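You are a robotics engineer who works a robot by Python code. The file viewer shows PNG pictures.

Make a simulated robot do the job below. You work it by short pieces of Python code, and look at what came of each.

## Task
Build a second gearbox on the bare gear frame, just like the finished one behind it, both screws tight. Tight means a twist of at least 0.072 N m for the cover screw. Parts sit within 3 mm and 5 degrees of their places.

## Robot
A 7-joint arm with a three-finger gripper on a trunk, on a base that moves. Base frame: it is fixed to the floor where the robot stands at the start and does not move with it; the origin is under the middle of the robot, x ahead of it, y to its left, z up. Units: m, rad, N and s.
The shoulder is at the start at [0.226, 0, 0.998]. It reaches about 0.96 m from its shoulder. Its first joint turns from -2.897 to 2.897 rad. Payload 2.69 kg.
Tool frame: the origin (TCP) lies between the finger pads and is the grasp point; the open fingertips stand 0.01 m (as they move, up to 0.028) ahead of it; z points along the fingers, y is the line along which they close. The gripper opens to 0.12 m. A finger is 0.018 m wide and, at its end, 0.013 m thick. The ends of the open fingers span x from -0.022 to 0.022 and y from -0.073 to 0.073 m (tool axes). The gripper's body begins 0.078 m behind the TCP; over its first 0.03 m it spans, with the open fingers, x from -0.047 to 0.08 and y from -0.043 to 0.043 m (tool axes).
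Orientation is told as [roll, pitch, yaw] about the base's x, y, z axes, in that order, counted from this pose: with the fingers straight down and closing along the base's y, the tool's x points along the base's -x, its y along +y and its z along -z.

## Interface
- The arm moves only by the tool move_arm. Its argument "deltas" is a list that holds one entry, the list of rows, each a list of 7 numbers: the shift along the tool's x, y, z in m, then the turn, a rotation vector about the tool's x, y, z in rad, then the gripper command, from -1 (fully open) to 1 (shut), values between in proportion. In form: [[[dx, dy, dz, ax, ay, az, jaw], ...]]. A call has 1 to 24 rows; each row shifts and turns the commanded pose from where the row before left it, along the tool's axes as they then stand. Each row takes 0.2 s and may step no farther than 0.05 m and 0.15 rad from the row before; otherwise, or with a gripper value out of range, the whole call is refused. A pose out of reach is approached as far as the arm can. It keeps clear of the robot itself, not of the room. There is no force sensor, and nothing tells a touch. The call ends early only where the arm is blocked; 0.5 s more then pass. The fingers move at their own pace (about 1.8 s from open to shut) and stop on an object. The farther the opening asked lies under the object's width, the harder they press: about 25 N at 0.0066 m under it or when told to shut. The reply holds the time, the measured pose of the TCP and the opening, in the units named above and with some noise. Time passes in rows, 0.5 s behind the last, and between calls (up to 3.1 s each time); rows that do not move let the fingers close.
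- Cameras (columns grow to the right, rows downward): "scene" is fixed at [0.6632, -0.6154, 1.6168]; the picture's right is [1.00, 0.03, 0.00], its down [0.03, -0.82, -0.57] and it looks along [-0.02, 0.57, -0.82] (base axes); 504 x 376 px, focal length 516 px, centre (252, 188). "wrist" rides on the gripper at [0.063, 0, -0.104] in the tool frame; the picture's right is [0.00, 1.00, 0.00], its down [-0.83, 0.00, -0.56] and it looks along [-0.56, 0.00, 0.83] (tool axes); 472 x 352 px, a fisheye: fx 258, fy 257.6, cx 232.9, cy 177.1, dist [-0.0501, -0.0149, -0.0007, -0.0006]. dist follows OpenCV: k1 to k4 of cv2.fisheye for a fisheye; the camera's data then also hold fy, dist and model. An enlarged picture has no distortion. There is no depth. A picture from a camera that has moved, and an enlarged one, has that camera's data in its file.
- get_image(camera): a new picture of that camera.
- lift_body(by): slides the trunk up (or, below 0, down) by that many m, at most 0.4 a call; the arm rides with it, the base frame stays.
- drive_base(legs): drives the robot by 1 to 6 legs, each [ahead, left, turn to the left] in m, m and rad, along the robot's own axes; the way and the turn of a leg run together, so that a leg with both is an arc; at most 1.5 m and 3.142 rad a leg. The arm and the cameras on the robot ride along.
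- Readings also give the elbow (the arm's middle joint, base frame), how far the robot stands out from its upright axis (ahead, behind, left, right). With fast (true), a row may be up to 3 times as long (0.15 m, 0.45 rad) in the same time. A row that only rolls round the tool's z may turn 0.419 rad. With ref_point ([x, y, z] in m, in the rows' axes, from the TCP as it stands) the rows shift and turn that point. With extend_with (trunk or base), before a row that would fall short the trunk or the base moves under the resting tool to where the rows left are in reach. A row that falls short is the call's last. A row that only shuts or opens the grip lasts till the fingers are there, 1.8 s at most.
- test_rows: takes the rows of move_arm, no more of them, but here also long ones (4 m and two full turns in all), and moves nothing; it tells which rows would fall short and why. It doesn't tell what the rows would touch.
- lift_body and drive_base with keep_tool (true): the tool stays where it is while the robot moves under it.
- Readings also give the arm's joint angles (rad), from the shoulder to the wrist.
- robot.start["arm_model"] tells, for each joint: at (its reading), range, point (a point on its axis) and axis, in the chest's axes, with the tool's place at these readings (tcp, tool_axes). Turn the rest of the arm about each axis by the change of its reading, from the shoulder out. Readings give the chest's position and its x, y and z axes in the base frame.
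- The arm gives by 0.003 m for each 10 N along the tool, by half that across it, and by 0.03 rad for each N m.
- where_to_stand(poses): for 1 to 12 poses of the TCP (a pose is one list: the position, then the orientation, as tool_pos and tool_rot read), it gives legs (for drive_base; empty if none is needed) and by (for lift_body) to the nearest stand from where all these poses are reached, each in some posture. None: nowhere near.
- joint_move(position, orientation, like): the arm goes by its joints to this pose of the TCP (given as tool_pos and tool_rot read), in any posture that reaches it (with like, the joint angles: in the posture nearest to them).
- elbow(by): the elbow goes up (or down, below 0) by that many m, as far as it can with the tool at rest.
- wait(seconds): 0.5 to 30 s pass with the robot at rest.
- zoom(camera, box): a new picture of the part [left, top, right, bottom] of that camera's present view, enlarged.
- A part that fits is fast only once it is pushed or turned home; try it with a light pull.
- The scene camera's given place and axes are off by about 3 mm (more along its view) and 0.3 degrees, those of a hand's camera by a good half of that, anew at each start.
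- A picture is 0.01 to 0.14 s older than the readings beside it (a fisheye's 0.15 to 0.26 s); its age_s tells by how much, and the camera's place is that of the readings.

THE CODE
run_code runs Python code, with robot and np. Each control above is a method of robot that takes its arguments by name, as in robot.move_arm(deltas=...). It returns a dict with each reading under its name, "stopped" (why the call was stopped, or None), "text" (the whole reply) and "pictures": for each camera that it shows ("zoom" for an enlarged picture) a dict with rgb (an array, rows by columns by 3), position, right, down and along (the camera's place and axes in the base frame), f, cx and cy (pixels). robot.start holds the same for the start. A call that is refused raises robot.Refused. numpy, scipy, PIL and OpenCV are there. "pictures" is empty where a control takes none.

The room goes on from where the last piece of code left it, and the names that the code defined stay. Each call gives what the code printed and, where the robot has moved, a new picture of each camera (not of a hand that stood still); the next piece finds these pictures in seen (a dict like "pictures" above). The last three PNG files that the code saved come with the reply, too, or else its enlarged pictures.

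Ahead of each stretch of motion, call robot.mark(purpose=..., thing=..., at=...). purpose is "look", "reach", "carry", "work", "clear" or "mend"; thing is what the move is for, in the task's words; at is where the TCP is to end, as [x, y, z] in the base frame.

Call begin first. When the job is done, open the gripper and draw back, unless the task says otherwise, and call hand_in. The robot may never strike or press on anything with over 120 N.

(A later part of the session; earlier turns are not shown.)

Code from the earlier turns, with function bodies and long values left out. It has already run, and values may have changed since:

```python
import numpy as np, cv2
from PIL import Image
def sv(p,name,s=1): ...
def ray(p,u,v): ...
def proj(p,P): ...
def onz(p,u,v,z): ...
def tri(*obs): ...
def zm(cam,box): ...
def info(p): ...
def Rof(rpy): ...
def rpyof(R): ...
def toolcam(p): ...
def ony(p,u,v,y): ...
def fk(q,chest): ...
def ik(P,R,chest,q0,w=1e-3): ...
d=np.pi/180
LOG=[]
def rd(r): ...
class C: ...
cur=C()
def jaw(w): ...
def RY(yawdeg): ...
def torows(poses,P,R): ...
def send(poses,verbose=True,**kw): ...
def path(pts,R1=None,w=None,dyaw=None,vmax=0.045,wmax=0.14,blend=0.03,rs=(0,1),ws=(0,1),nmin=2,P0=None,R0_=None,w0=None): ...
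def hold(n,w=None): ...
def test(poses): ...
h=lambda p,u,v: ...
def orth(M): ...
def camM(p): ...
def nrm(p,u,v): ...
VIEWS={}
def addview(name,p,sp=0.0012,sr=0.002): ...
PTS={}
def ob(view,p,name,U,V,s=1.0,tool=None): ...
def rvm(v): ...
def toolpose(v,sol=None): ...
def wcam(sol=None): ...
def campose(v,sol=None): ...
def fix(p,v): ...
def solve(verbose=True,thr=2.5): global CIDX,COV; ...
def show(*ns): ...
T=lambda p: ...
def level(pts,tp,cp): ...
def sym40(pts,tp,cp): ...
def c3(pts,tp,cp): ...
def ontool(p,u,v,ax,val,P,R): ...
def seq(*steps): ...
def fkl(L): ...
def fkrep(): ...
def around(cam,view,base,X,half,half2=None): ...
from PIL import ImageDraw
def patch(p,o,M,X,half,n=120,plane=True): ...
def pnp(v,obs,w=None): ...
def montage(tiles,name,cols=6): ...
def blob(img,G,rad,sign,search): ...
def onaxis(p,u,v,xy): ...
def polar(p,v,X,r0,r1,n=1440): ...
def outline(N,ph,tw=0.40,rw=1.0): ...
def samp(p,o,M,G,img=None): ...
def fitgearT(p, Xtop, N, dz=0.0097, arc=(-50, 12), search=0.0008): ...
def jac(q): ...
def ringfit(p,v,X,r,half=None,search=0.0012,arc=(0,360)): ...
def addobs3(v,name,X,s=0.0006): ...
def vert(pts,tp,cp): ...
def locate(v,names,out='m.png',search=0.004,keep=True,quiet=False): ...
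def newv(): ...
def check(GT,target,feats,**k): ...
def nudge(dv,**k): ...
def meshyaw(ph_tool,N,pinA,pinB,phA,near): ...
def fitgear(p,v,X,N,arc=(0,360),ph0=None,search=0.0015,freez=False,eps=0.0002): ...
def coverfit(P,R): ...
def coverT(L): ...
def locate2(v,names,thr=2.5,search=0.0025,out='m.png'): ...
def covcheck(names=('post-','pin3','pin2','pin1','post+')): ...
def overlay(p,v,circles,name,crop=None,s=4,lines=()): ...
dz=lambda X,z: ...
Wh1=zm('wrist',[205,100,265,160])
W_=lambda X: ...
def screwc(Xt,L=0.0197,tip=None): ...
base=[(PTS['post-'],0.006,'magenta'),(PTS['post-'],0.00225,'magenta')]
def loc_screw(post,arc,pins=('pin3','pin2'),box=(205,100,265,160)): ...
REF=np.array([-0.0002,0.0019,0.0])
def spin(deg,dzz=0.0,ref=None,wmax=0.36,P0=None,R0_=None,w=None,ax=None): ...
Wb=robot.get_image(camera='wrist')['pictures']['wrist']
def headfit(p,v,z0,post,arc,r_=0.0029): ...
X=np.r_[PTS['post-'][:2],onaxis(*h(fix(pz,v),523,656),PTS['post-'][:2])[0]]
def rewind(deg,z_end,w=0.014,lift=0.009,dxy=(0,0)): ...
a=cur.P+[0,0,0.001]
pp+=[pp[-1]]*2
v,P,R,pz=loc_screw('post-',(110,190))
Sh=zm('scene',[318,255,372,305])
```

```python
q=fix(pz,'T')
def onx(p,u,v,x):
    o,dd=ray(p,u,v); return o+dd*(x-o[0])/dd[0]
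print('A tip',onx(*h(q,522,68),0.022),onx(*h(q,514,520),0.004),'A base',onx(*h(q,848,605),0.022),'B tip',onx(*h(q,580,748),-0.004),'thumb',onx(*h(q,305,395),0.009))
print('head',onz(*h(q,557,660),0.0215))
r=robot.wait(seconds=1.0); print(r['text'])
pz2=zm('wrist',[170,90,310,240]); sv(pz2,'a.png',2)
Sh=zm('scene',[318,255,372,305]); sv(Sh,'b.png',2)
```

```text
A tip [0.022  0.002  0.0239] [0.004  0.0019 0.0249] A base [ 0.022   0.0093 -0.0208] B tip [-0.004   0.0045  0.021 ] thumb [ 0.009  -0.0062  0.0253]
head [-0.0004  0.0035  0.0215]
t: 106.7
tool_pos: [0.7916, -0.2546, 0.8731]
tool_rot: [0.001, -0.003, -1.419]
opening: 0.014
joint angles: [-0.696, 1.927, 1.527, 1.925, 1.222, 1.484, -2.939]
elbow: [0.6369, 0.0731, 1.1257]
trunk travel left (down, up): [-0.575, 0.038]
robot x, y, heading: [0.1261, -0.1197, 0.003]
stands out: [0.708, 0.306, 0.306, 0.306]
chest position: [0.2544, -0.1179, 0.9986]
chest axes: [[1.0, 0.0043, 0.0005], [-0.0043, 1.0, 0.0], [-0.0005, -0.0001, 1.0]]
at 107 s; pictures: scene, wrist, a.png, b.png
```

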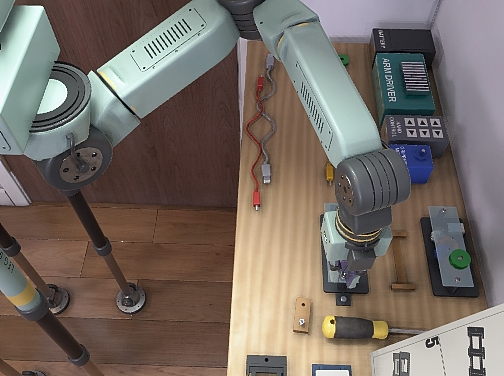

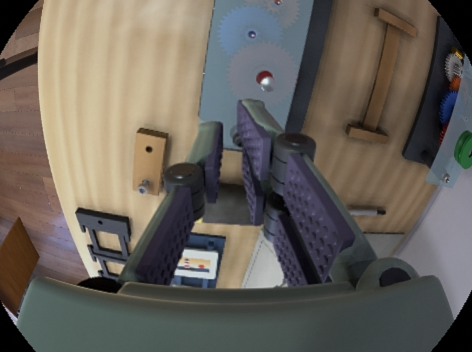

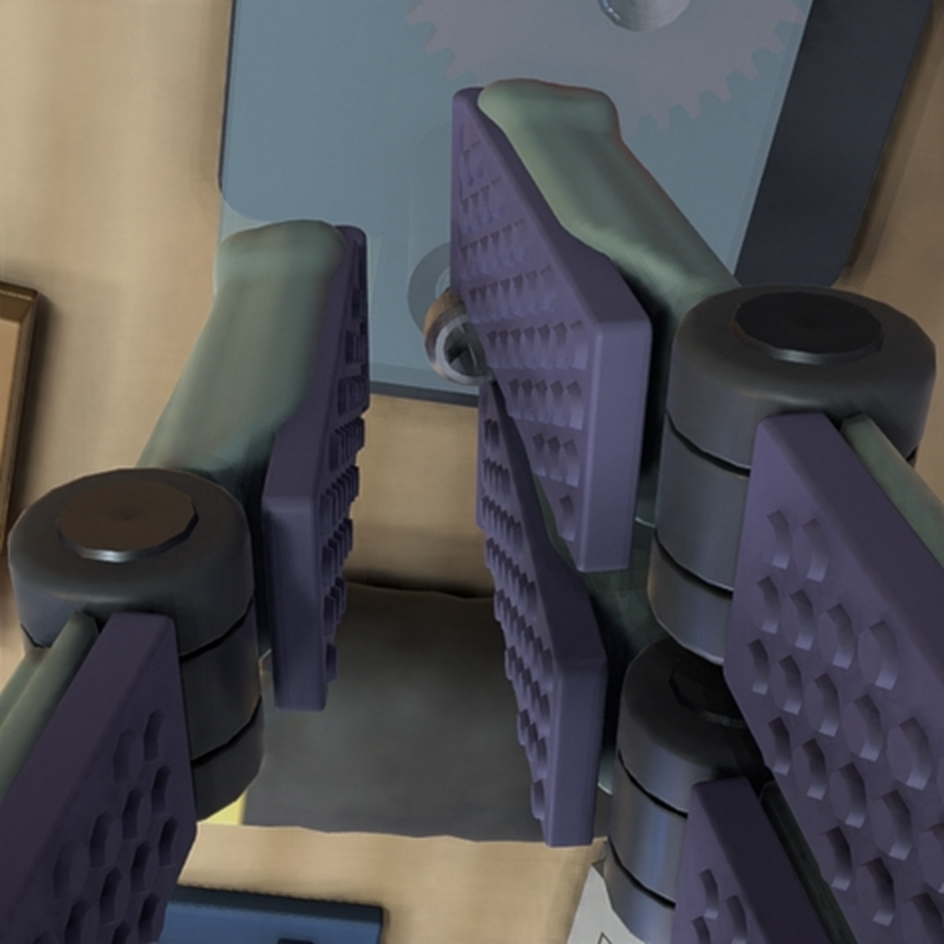

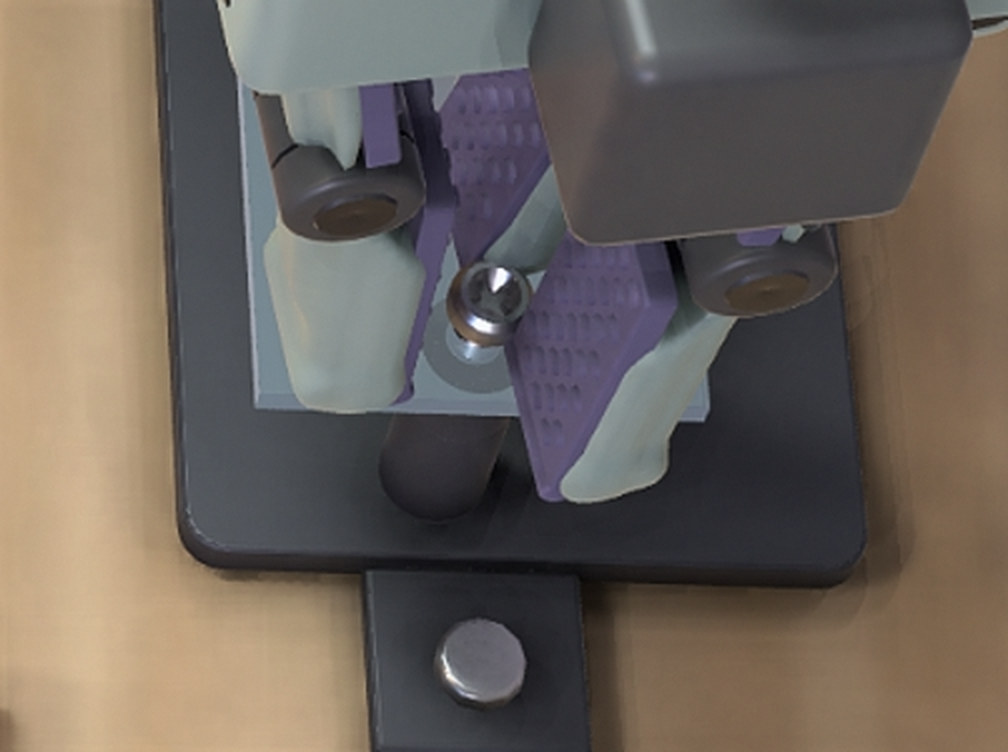

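```python
Sz=zm('scene',[333,263,357,285]); sv(Sz,'b.png',2)
qs=fix(Sh,'S'); qw=fix(pz,v)
print('scene onaxis',onaxis(*h(qs,495,294),PTS['post-'][:2]),'tri',tri(h(qs,495,294),h(qw,557,660)),PTS['post-'])
X=tri(h(qs,495,294),h(qw,557,660))[0]
ims=[overlay(Sz,'S',[(X,0.0034,'red'),(dz(X,0.0015),0.00455,'lime'),(dz(X,0.0035),0.00455,'yellow')]+base,None,s=3),overlay(pz,v,[(X,0.0034,'red'),(dz(X,0.0015),0.00455,'lime'),(dz(X,0.0035),0.00455,'yellow')]+base,None,s=4)]
ims[0].save('a.png'); ims[1].save('c.png')
```

```text
scene onaxis (np.float64(0.8525800980466955), np.float64(0.00025598650961540243)) tri (array([ 0.7945, -0.2542,  0.8524]), [0.0001, 0.0001]) [ 0.7943 -0.2542  0.8405]
at 107 s; pictures: b.png, a.png, c.png
```

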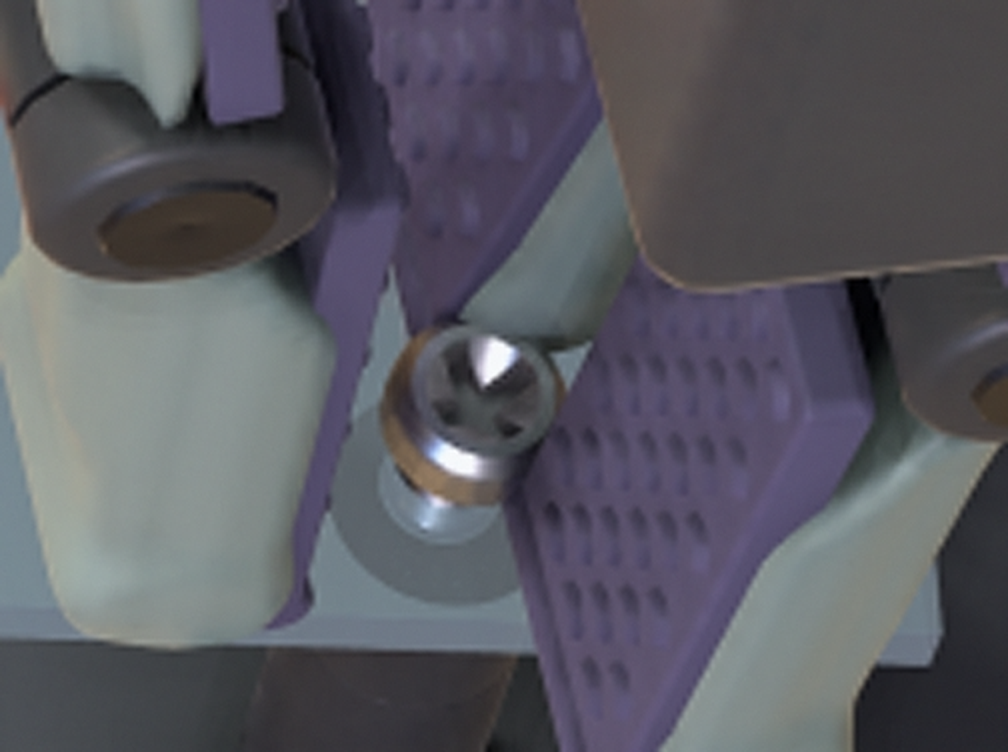

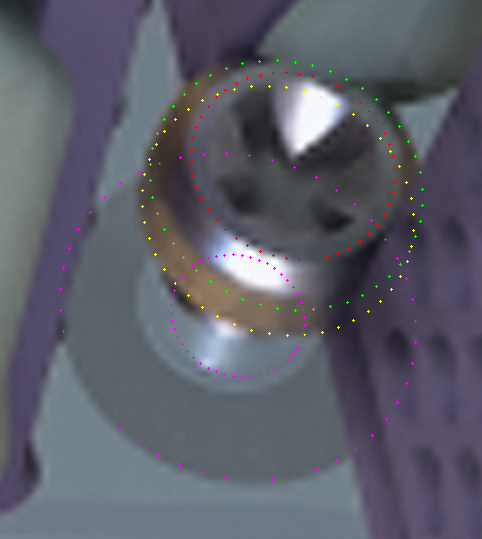

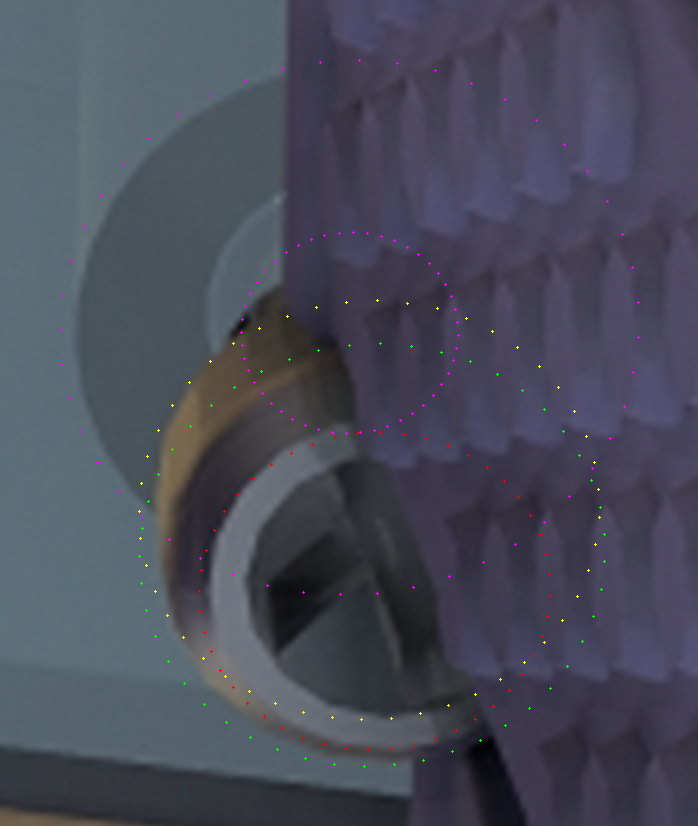

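```python
robot.mark(purpose='mend',thing='cover screw',at=[0.794,-0.254,0.872])
a=cur.P+[0.0008,0,-0.0012]
pp=seq(dict(pts=[a],w=0.0045),('hold',1)); send(pp); fkrep()
v,P,R,pz=loc_screw('post-',(110,190)); sv(pz,'c.png',2)
robot.mark(purpose='work',thing='cover screw',at=[0.794,-0.254,0.871])
pp=spin(-334,-0.0008); pp+=[pp[-1]]*2
r=send(pp,fast=True); fkrep()
pzA=zm('wrist',[205,100,265,160]); sv(pzA,'a.png',2)
r=nudge([0,0,0.005]); fkrep()
pzB=zm('wrist',[205,100,265,160]); sv(pzB,'b.png',2)
```

```text
t 107.7 cmd [ 0.7944 -0.2551  0.8712] err mm [-0.9  1.8  0.4] rot err [ 0.0003 -0.002  -0.0003] open 0.0068 q [-0.693, 1.929, 1.531, 1.92, 1.223, 1.485, -2.943] elbow [0.6358, 0.0696, 1.1261] chest [0.2544, -0.1177, 0.9986]
fk [ 0.7923 -0.2536  0.8724] fk-cmd [-2.1  1.5  1.2] [ 0.0002 -0.0032  0.0003]
v52 [1.  0.4 1.5] [ 0.7926 -0.2544  0.8722] [ 0.0033 -0.0005 -1.4079] minus cmd [-1.81  0.72  1.03]
t 111.8 cmd [ 0.7947 -0.256   0.8704] err mm [-1.8  1.1  2. ] rot err [-0.0028  0.0005 -0.0091] open 0.0059 q [-0.656, 1.667, 1.351, 1.916, 1.403, 1.742, 2.829] elbow [0.6601, 0.0743, 1.04] chest [0.2547, -0.117, 0.9981]
fk [ 0.7927 -0.2537  0.8726] fk-cmd [-1.9  2.3  2.2] [-0.0015  0.0003 -0.0082]
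t 112.7 cmd [ 0.7947 -0.256   0.8754] err mm [-1.8  1.1 -3. ] rot err [-0.0016 -0.0011 -0.0041] open 0.0059 q [-0.656, 1.669, 1.351, 1.916, 1.403, 1.742, 2.826] elbow [0.6571, 0.0755, 1.0396] chest [0.2551, -0.1171, 0.9979]
fk [ 0.7932 -0.2536  0.8725] fk-cmd [-1.4  2.4 -2.9] [-0.0001 -0.0006 -0.0052]
at 113 s; pictures: scene, wrist, c.png, a.png, b.png
```

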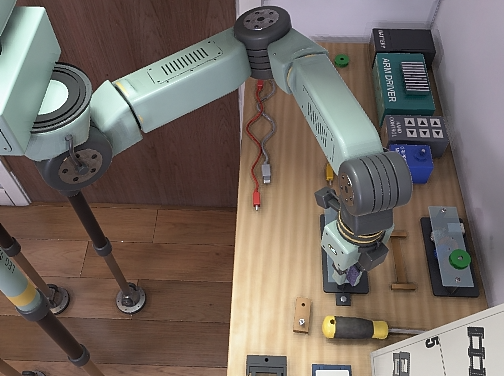

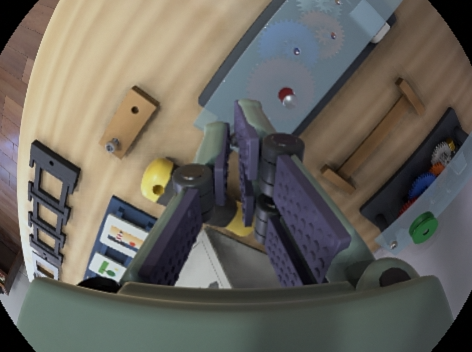

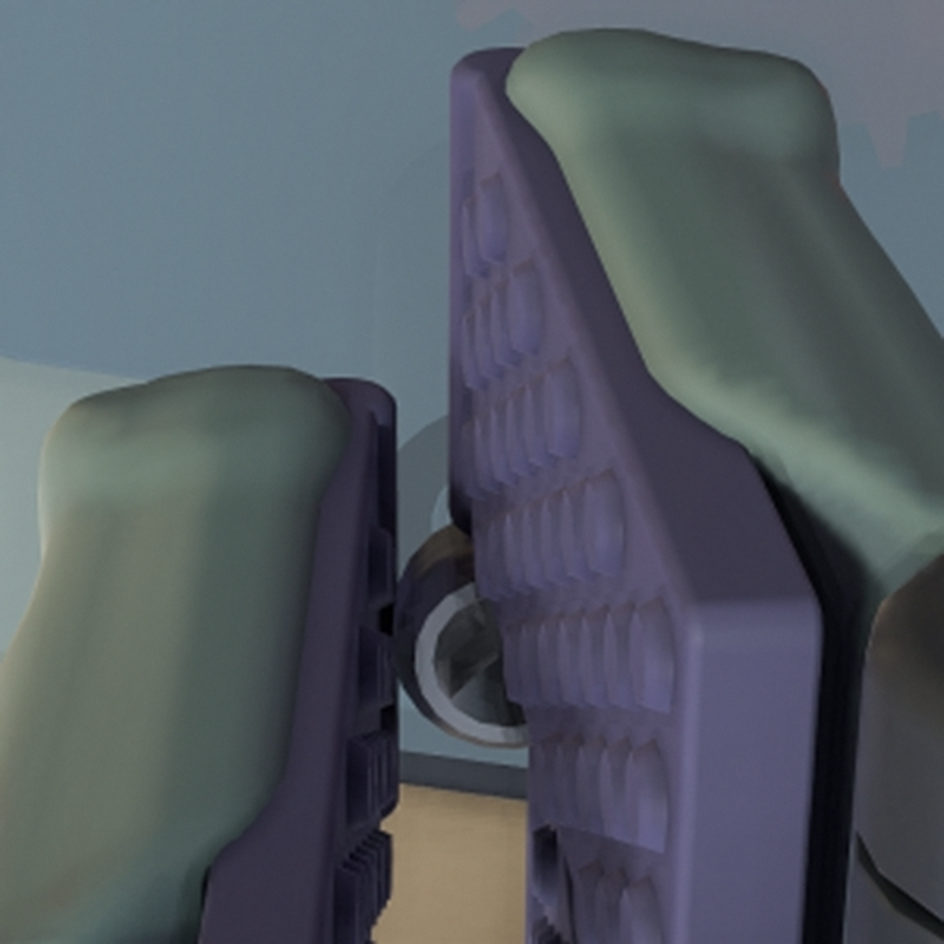

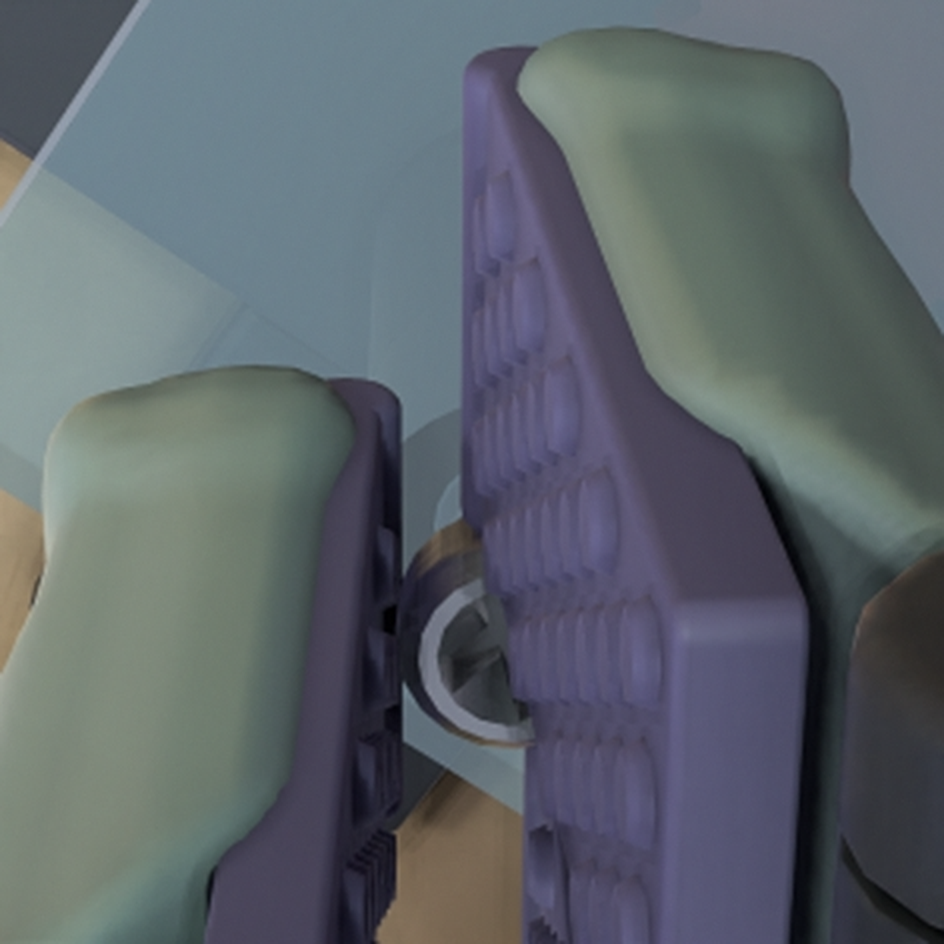

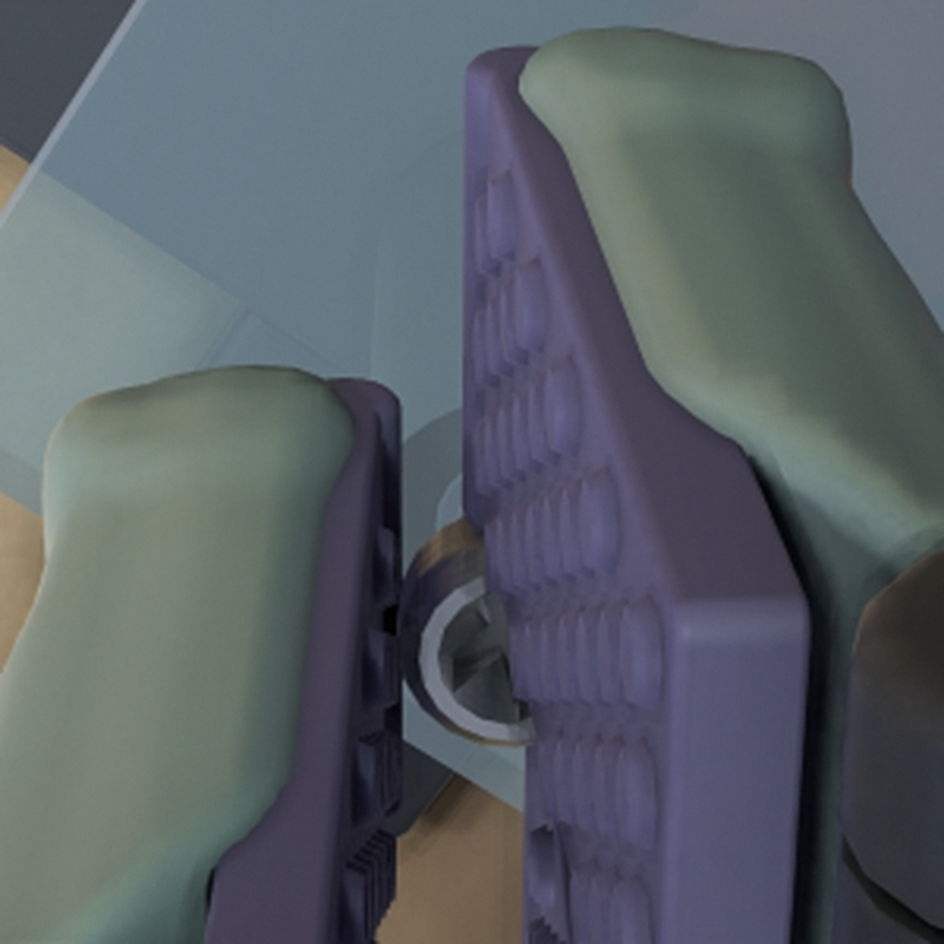

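```python
def headpatch(p,uv,z=0.0215,half=0.006,n=440,gain=2.2):
    X=onz(*h(fix(p,'T'),*uv),z); img,G=patch(p,*campose('T'),X,half,n); t=Image.fromarray(np.clip(img.astype(float)*gain,0,255).astype(np.uint8)); D=ImageDraw.Draw(t)
    k=0.0028/half*n/2; D.ellipse([n/2-k,n/2-k,n/2+k,n/2+k],outline='red'); return X,t
tiles=[]
for p,uv in [(Wh1,(522,643)),(pz,(500,664)),(pzA,(505,661)),(pzB,(505,660))]:
    X,t=headpatch(p,uv); print(X); tiles.append(t)
montage(tiles,'m.png',2)
for L in LOG[-12:]:
    p,R=fkl(L); print(L['t'],p,np.degrees(rpyof(R)).round(2),L['opening'],L.get('cmdP'))
```

```text
[0.0003 0.0021 0.0215]
[-0.0006  0.0013  0.0215]
[-0.0004  0.0015  0.0215]
[-0.0004  0.0015  0.0215]
86.9 [ 0.734  -0.2877  0.8423] [ 0.04 -0.15 83.09] 0.0039 [ 0.735  -0.2918  0.8426]
92.3 [ 0.7914 -0.2537  0.8895] [ -0.08   0.17 -85.13] 0.0034 [ 0.7924 -0.2558  0.8897]
93.2 [ 0.7924 -0.2533  0.8837] [ -0.01   0.12 -85.29] 0.0034 [ 0.7933 -0.2549  0.8841]
94.5 [ 0.7929 -0.2543  0.8772] [ -0.02   0.08 -85.13] 0.0034 [ 0.7934 -0.2555  0.8779]
95.4 [ 0.7929 -0.2532  0.8731] [  0.01   0.11 -85.17] 0.0034 [ 0.7936 -0.2551  0.8734]
96.3 [ 0.7928 -0.254   0.8732] [  0.07   0.25 -85.2 ] 0.0044 [ 0.7936 -0.255   0.8709]
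100.4 [ 0.7935 -0.2547  0.8719] [ -0.28   0.59 -55.14] 0.0044 [ 0.7939 -0.256   0.8712]
101.6 [ 0.7917 -0.2556  0.8713] [ -0.28  -0.13 -55.6 ] 0.0136 [ 0.7939 -0.256   0.8722]
105.7 [ 0.7913 -0.2539  0.8724] [  0.08  -0.17 -81.25] 0.014 [ 0.7936 -0.2551  0.8724]
107.7 [ 0.7923 -0.2536  0.8724] [  0.18  -0.02 -80.98] 0.0068 [ 0.7944 -0.2551  0.8712]
111.8 [ 0.7927 -0.2537  0.8726] [ -0.06  -0.06 -55.47] 0.0059 [ 0.7947 -0.256   0.8704]
112.7 [ 0.7932 -0.2536  0.8725] [  0.03  -0.02 -55.3 ] 0.0059 [ 0.7947 -0.256   0.8754]
at 113 s; pictures: m.png
```

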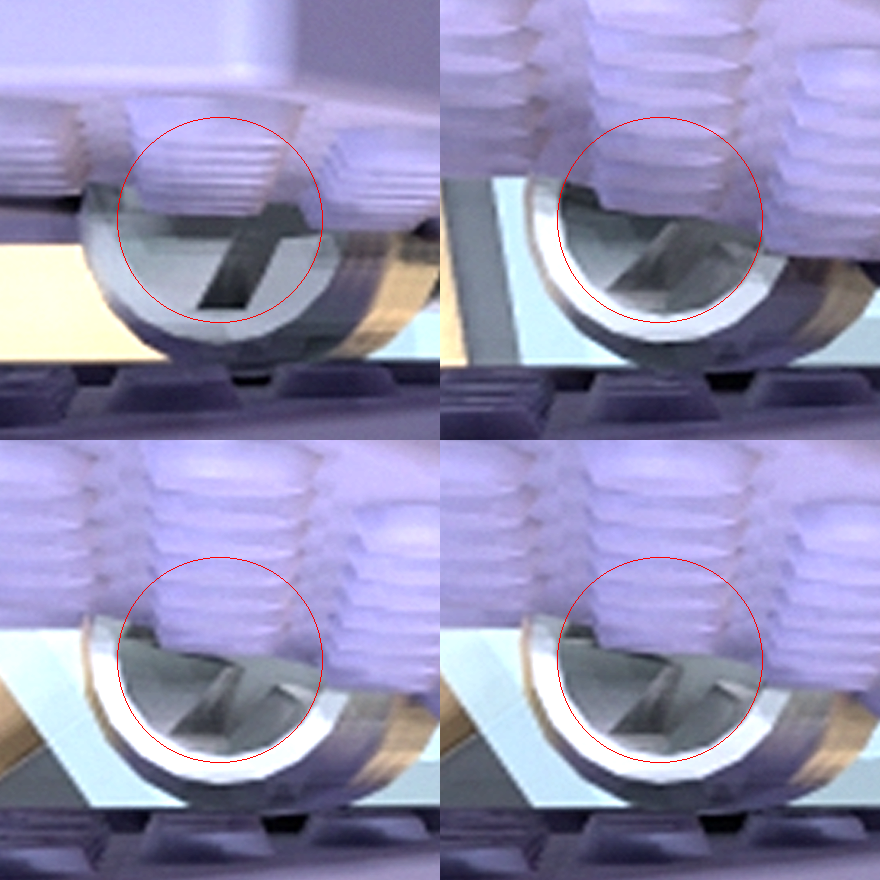

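```python
robot.mark(purpose='mend',thing='cover screw',at=[0.793,-0.254,0.883])
send([(cur.P,cur.R,0.012)]+path([cur.P+[0,0,0.007]],w0=0.012,vmax=0.002)+[(cur.P+[0,0,0.007],cur.R,0.012)]*2); fkrep()
pzC=zm('wrist',[205,100,265,160]); sv(pzC,'a.png',2)
Sh=zm('scene',[318,255,372,305]); sv(Sh,'b.png',2)
```

```text
t 114.9 cmd [ 0.7947 -0.256   0.8824] err mm [-0.1  3.5  1.3] rot err [-0.0017  0.0025 -0.0071] open 0.0122 q [-0.654, 1.681, 1.333, 1.906, 1.386, 1.754, 2.833] elbow [0.6586, 0.0745, 1.0428] chest [0.2548, -0.117, 0.9982]
fk [ 0.7934 -0.2534  0.8836] fk-cmd [-1.3  2.5  1.2] [-0.0026 -0.0009 -0.0093]
at 115 s; pictures: scene, wrist, a.png, b.png
```

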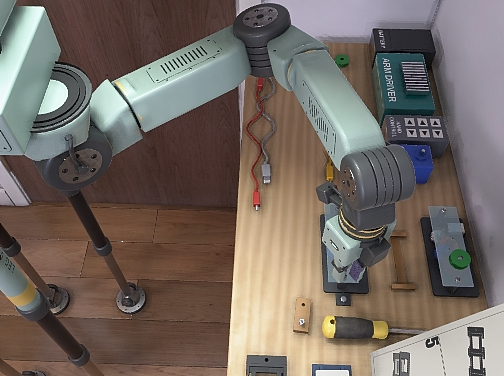

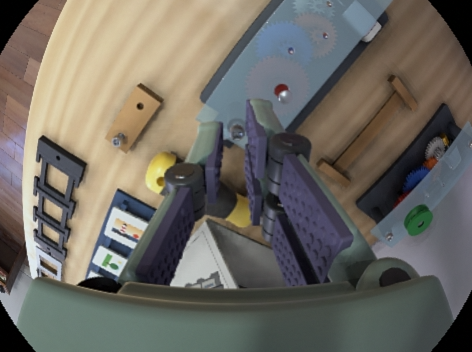

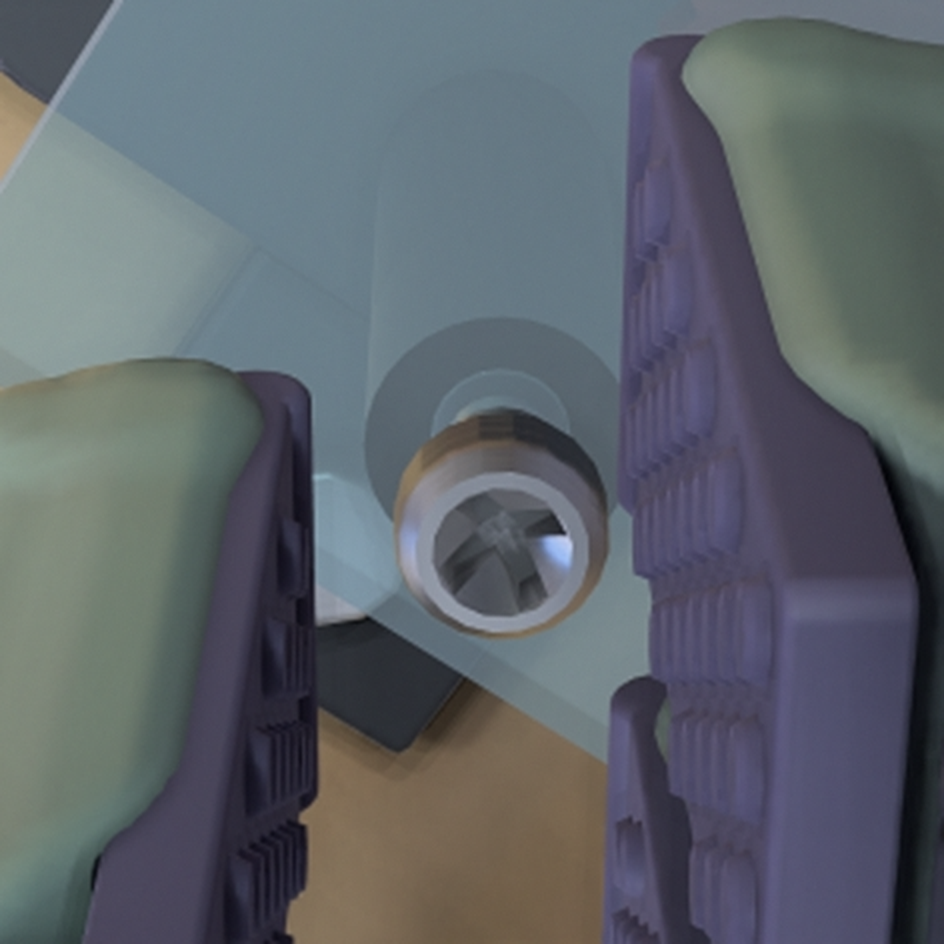

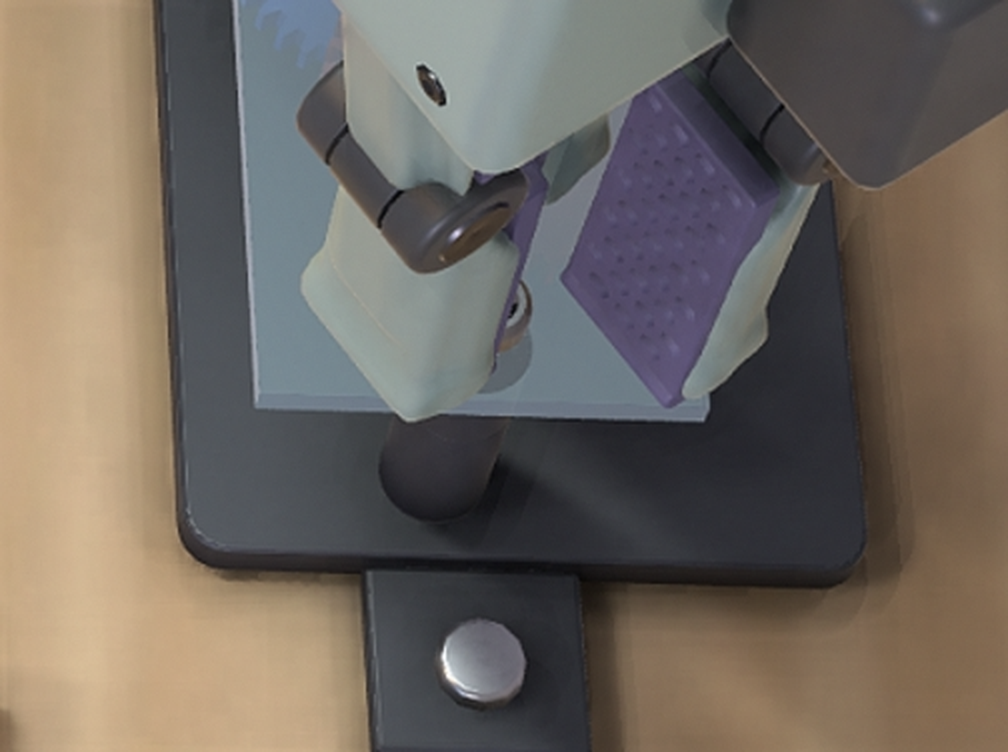

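```python
v,P,R,pz=loc_screw('post-',(40,210),pins=('pin3','pin2','pin1'))
def headz(pz,v,post,z0,arcpost,out='a.png'):
    c,sc,t=ringfit(pz,v,PTS[post],0.006,arc=arcpost,search=0.0012); o,M=campose(v)
    X0=np.r_[c[:2],z0]; hc,sh,t2=ringfit(pz,v,X0,0.0028,search=0.002); uv=proj(fix(pz,v),hc); z,lat=onaxis(fix(pz,v),*uv,c[:2]); X=np.r_[c[:2],z]
    print('post ring shift',((c-PTS[post])*1e3).round(2),round(sc,2),'head top z',round(z,5),'lateral',round(lat*1e3,2),round(sh,2))
    a,col=polar(pz,v,onz(fix(pz,v),*uv,z),0.0021,0.0026,720); 
    im,G=patch(pz,o,M,onz(fix(pz,v),*uv,z),0.006,440); t3=Image.fromarray(np.clip(im*1.6,0,255).astype(np.uint8))
    ov=overlay(pz,v,[(X,0.0034,'red'),(X,0.0028,'red'),(dz(X,0.0035),0.00455,'yellow'),(c,0.006,'magenta')],None,s=3)
    W=Image.new('RGB',(ov.width+440,max(440,ov.height))); W.paste(ov,(0,0)); W.paste(t3,(ov.width,0)); W.save(out); return z
headz(pz,v,'post-',0.852,(45,205))
```

```text
v53 [0.6 0.4 0.6 0.5] [ 0.7927 -0.2544  0.8839] [-0.0026 -0.0017 -0.9634] minus cmd [-1.98  1.59  1.46]
post ring shift [ 0.04 -0.03  0.  ] 0.82 head top z 0.85157 lateral 0.04 0.96
at 115 s; pictures: m.png, a.png
```

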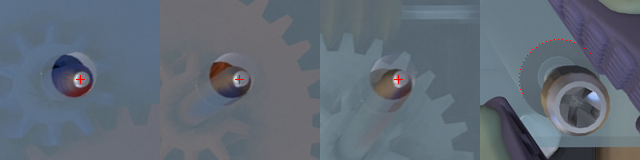

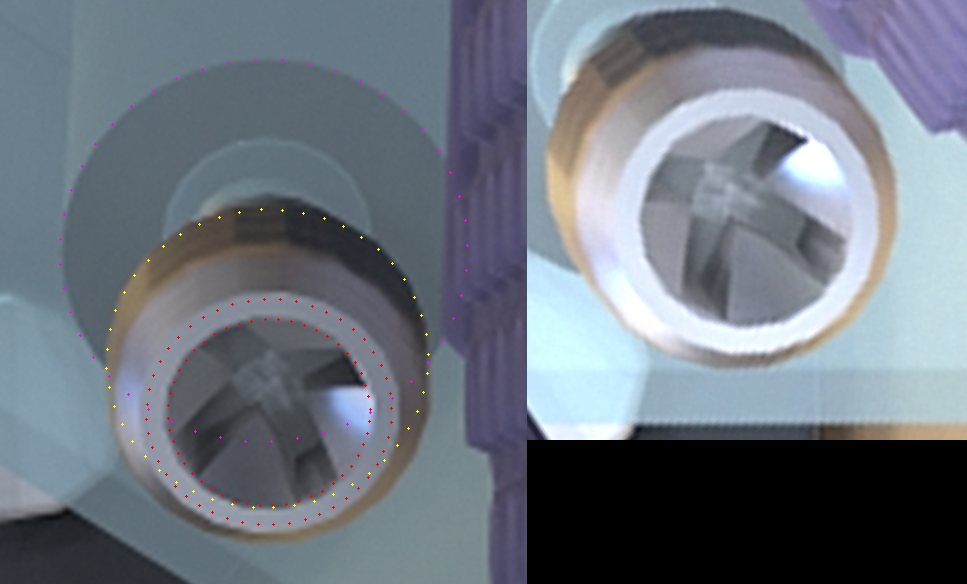

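```python
REF=np.array([-0.0069,-0.0003,0.0]); CO=np.array([-0.0016,0.0010,0.0005])   # true minus commanded
HT=0.8516
def cmdpose(post,yaw,tipz,tipt=0.026):
    Rn=RY(yaw); return np.r_[PTS[post][:2],tipz+tipt]-CO-Rn@REF,Rn
Pn,Rn=cmdpose('post-',252,HT-0.0037)
robot.mark(purpose='reach',thing='cover screw',at=list(Pn+CO))
P0=cur.P.copy(); c0=P0+cur.R@REF; c1=Pn+Rn@REF; pp=spin(307,0,w=0.016); n=len(pp); out=[]
for i,(P_,R_,w_) in enumerate(pp):
    f=(i+1)/n; g_=np.clip((f-0.6)/0.4,0,1); out.append((P_+(c1-c0)*[min(1,f*2),min(1,f*2),0.8*g_],R_,w_))
out+=[(Pn+[0,0,0.0007],Rn,0.016)]*3
r=send(out,fast=True); fkrep()
v,P,R,pz=loc_screw('post-',(30,150),box=(203,112,263,172)); sv(pz,'a.png',2)
print('screw in tool',R.T@(np.r_[PTS['post-'][:2],HT]-P))
Sh=zm('scene',[318,255,372,305]); sv(Sh,'b.png',2)
```

```text
t 119.0 cmd [ 0.7984 -0.2487  0.8741] err mm [-2.2  2.7 -0.2] rot err [-0.0022 -0.0035  0.001 ] open 0.0158 q [-0.707, 1.899, 1.51, 1.913, 1.243, 1.515, -2.463] elbow [0.6357, 0.0785, 1.1172] chest [0.255, -0.1174, 0.9988]
fk [ 0.7968 -0.2459  0.8734] fk-cmd [-1.5  2.9 -0.7] [-0.0011 -0.002   0.0036]
v54 [0.4 0.8 0.9] [ 0.7966 -0.2472  0.8742] [ 0.0045 -0.0014 -1.8786] minus cmd [-1.81  1.56  0.05]
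screw in tool [-0.0073 -0.0001  0.0226]
at 119 s; pictures: scene, wrist, m.png, a.png, b.png
```

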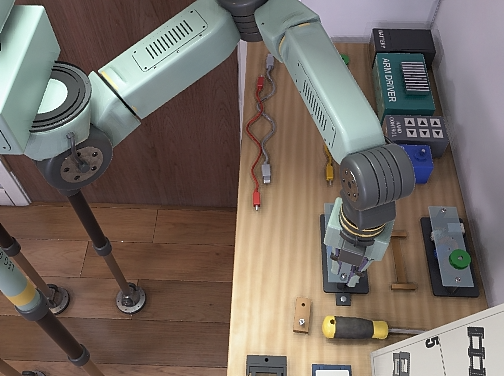

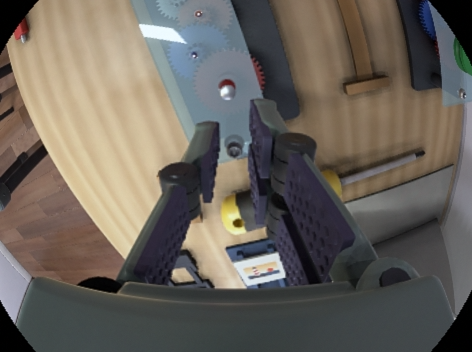

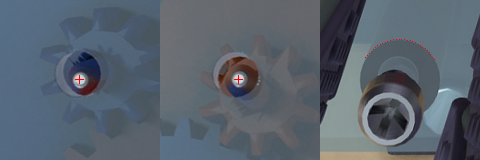

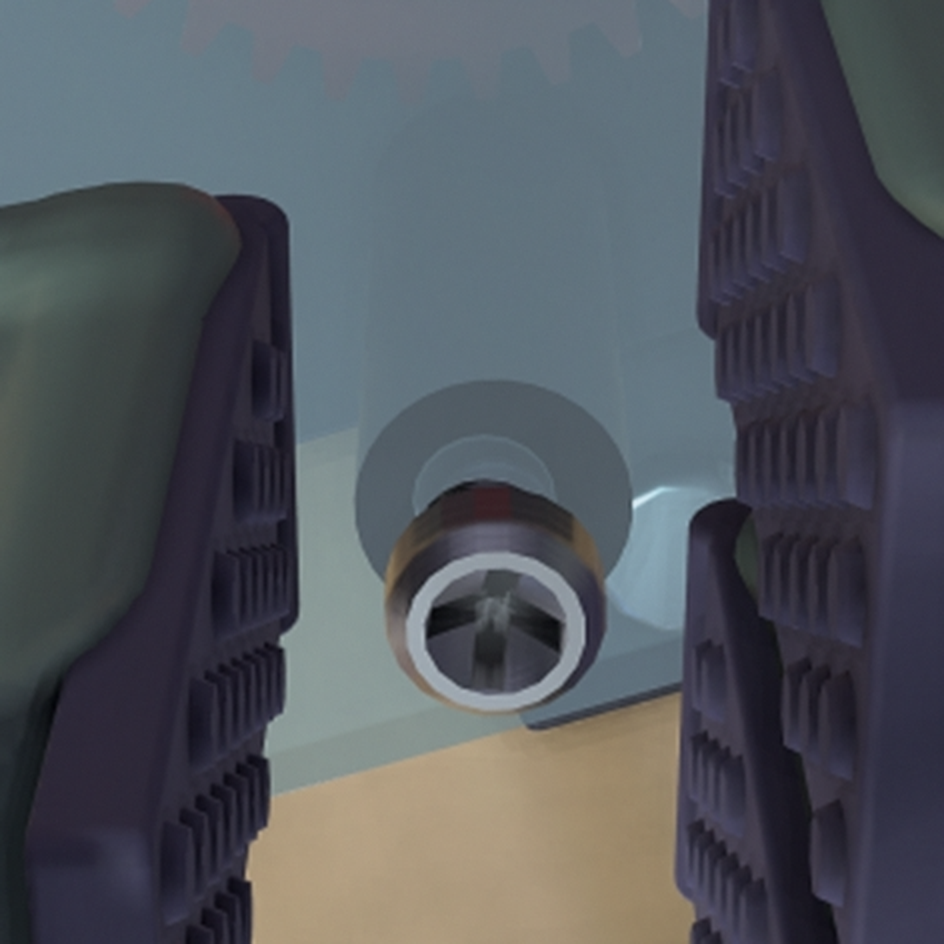

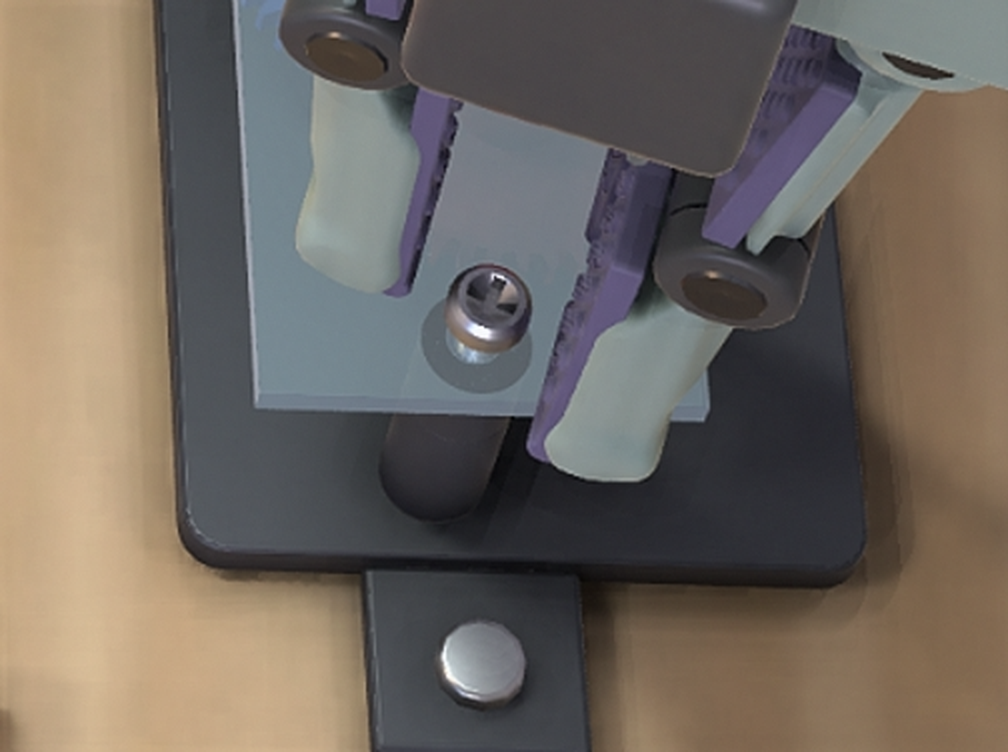

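```python
robot.mark(purpose='work',thing='cover screw',at=[0.789,-0.249,0.873])
CO=np.array([-0.0017,0.0014,0.0002])
Pn,Rn=cmdpose('post-',252,HT-0.0038)
send([(Pn,Rn,0.011),(Pn,Rn,0.0055),(Pn,Rn,0.0055)]); fkrep()
p1=zm('wrist',[203,112,263,172]); sv(p1,'c.png',2)
pp=spin(-297,-0.0007); pp+=[pp[-1]]*2
r=send(pp,fast=True); fkrep()
p2=zm('wrist',[203,112,263,172]); sv(p2,'a.png',2)
```

```text
t 120.0 cmd [ 0.7985 -0.2491  0.8736] err mm [-1.7  4.1  0.2] rot err [-0.0022 -0.0035  0.001 ] open 0.0091 q [-0.703, 1.899, 1.511, 1.913, 1.244, 1.513, -2.464] elbow [0.639, 0.0781, 1.118] chest [0.255, -0.1174, 0.9988]
fk [ 0.7967 -0.2478  0.8731] fk-cmd [-1.8  1.4 -0.5] [-0.0019 -0.003   0.0009]
t 124.3 cmd [ 0.7914 -0.2505  0.8729] err mm [-0.7  2.2  1.2] rot err [ 0.0007  0.0035 -0.0016] open 0.0089 q [-0.675, 1.686, 1.36, 1.929, 1.384, 1.73, 2.653] elbow [0.6553, 0.079, 1.043] chest [0.2558, -0.1171, 0.998]
fk [ 0.7903 -0.248   0.8731] fk-cmd [-1.1  2.5  0.2] [ 0.0032  0.0045 -0.0026]
at 124 s; pictures: scene, wrist, c.png, a.png
```

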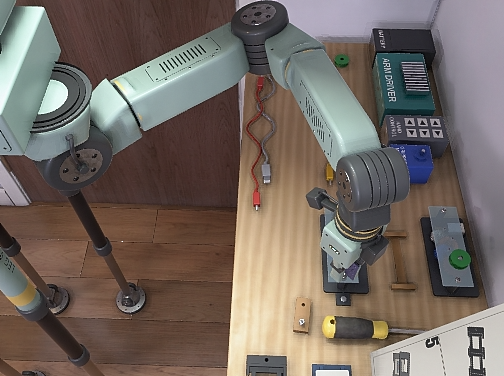

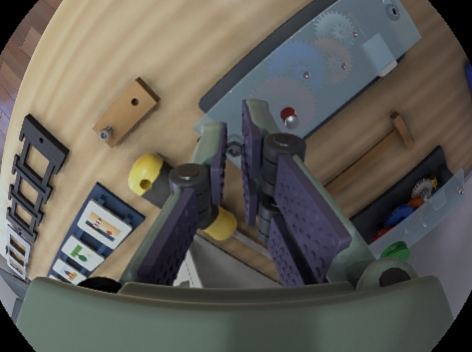

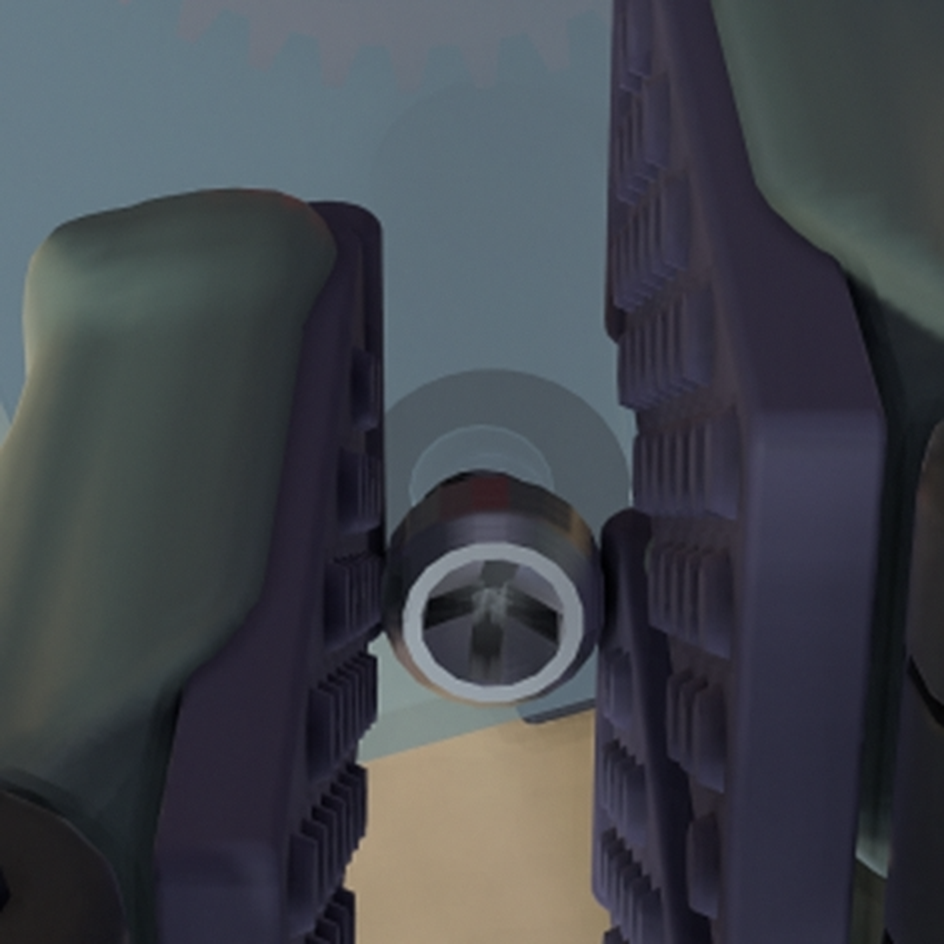

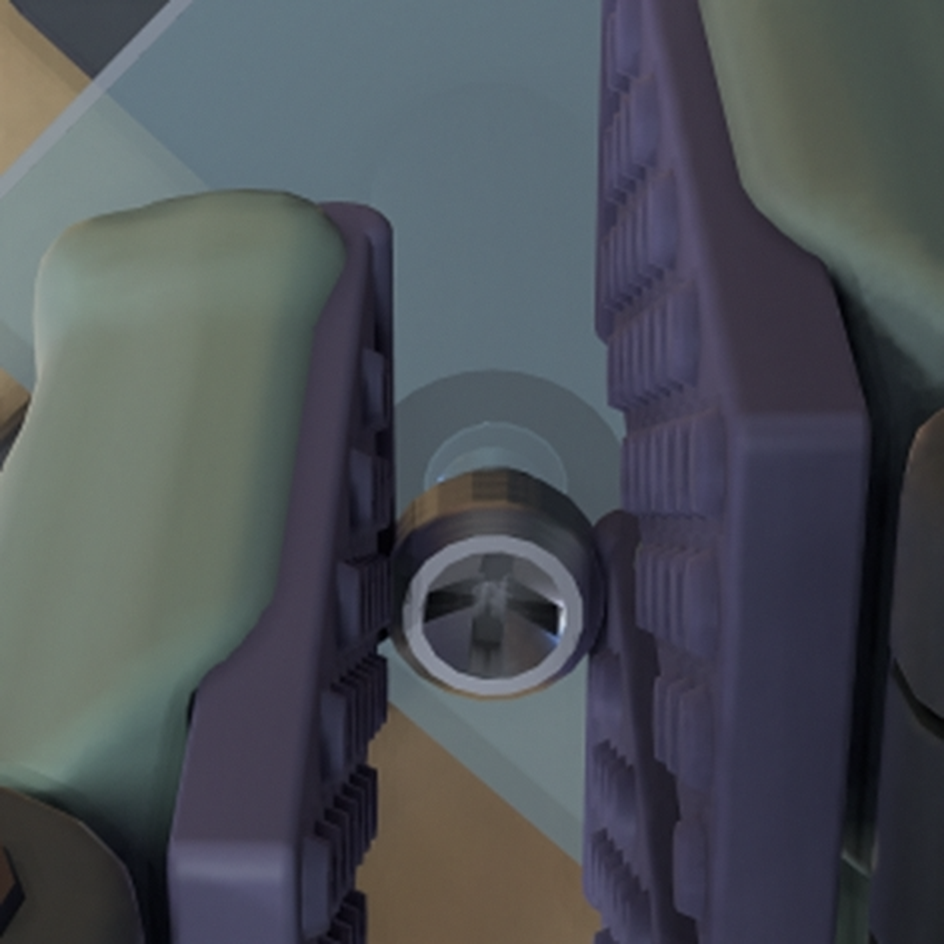

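```python
print(cur.P,rpyof(cur.R),cur.w,HT,CO)
```

```text
[ 0.7914 -0.2505  0.8729] [ 0.      0.     -0.7854] 0.0055 0.8516 [-0.0017  0.0014  0.0002]
at 124 s; pictures: none, as the robot has not moved
```

```python
p=robot.get_image(camera='scene')['pictures']['scene']; sv(p,'a.png',2)
p=robot.get_image(camera='wrist')['pictures']['wrist']; sv(p,'b.png',2)
p=zm('scene',[300,230,400,305]); sv(p,'c.png',1.5)
```

```text
(pts, R1=None, w=None, dyaw=None, vmax=0.045, wmax=0.14, blend=0.03, rs=(0, 1), ws=(0, 1), nmin=2, P0=None, R0_=None, w0=None)
at 124 s; pictures: a.png, b.png, c.png
```

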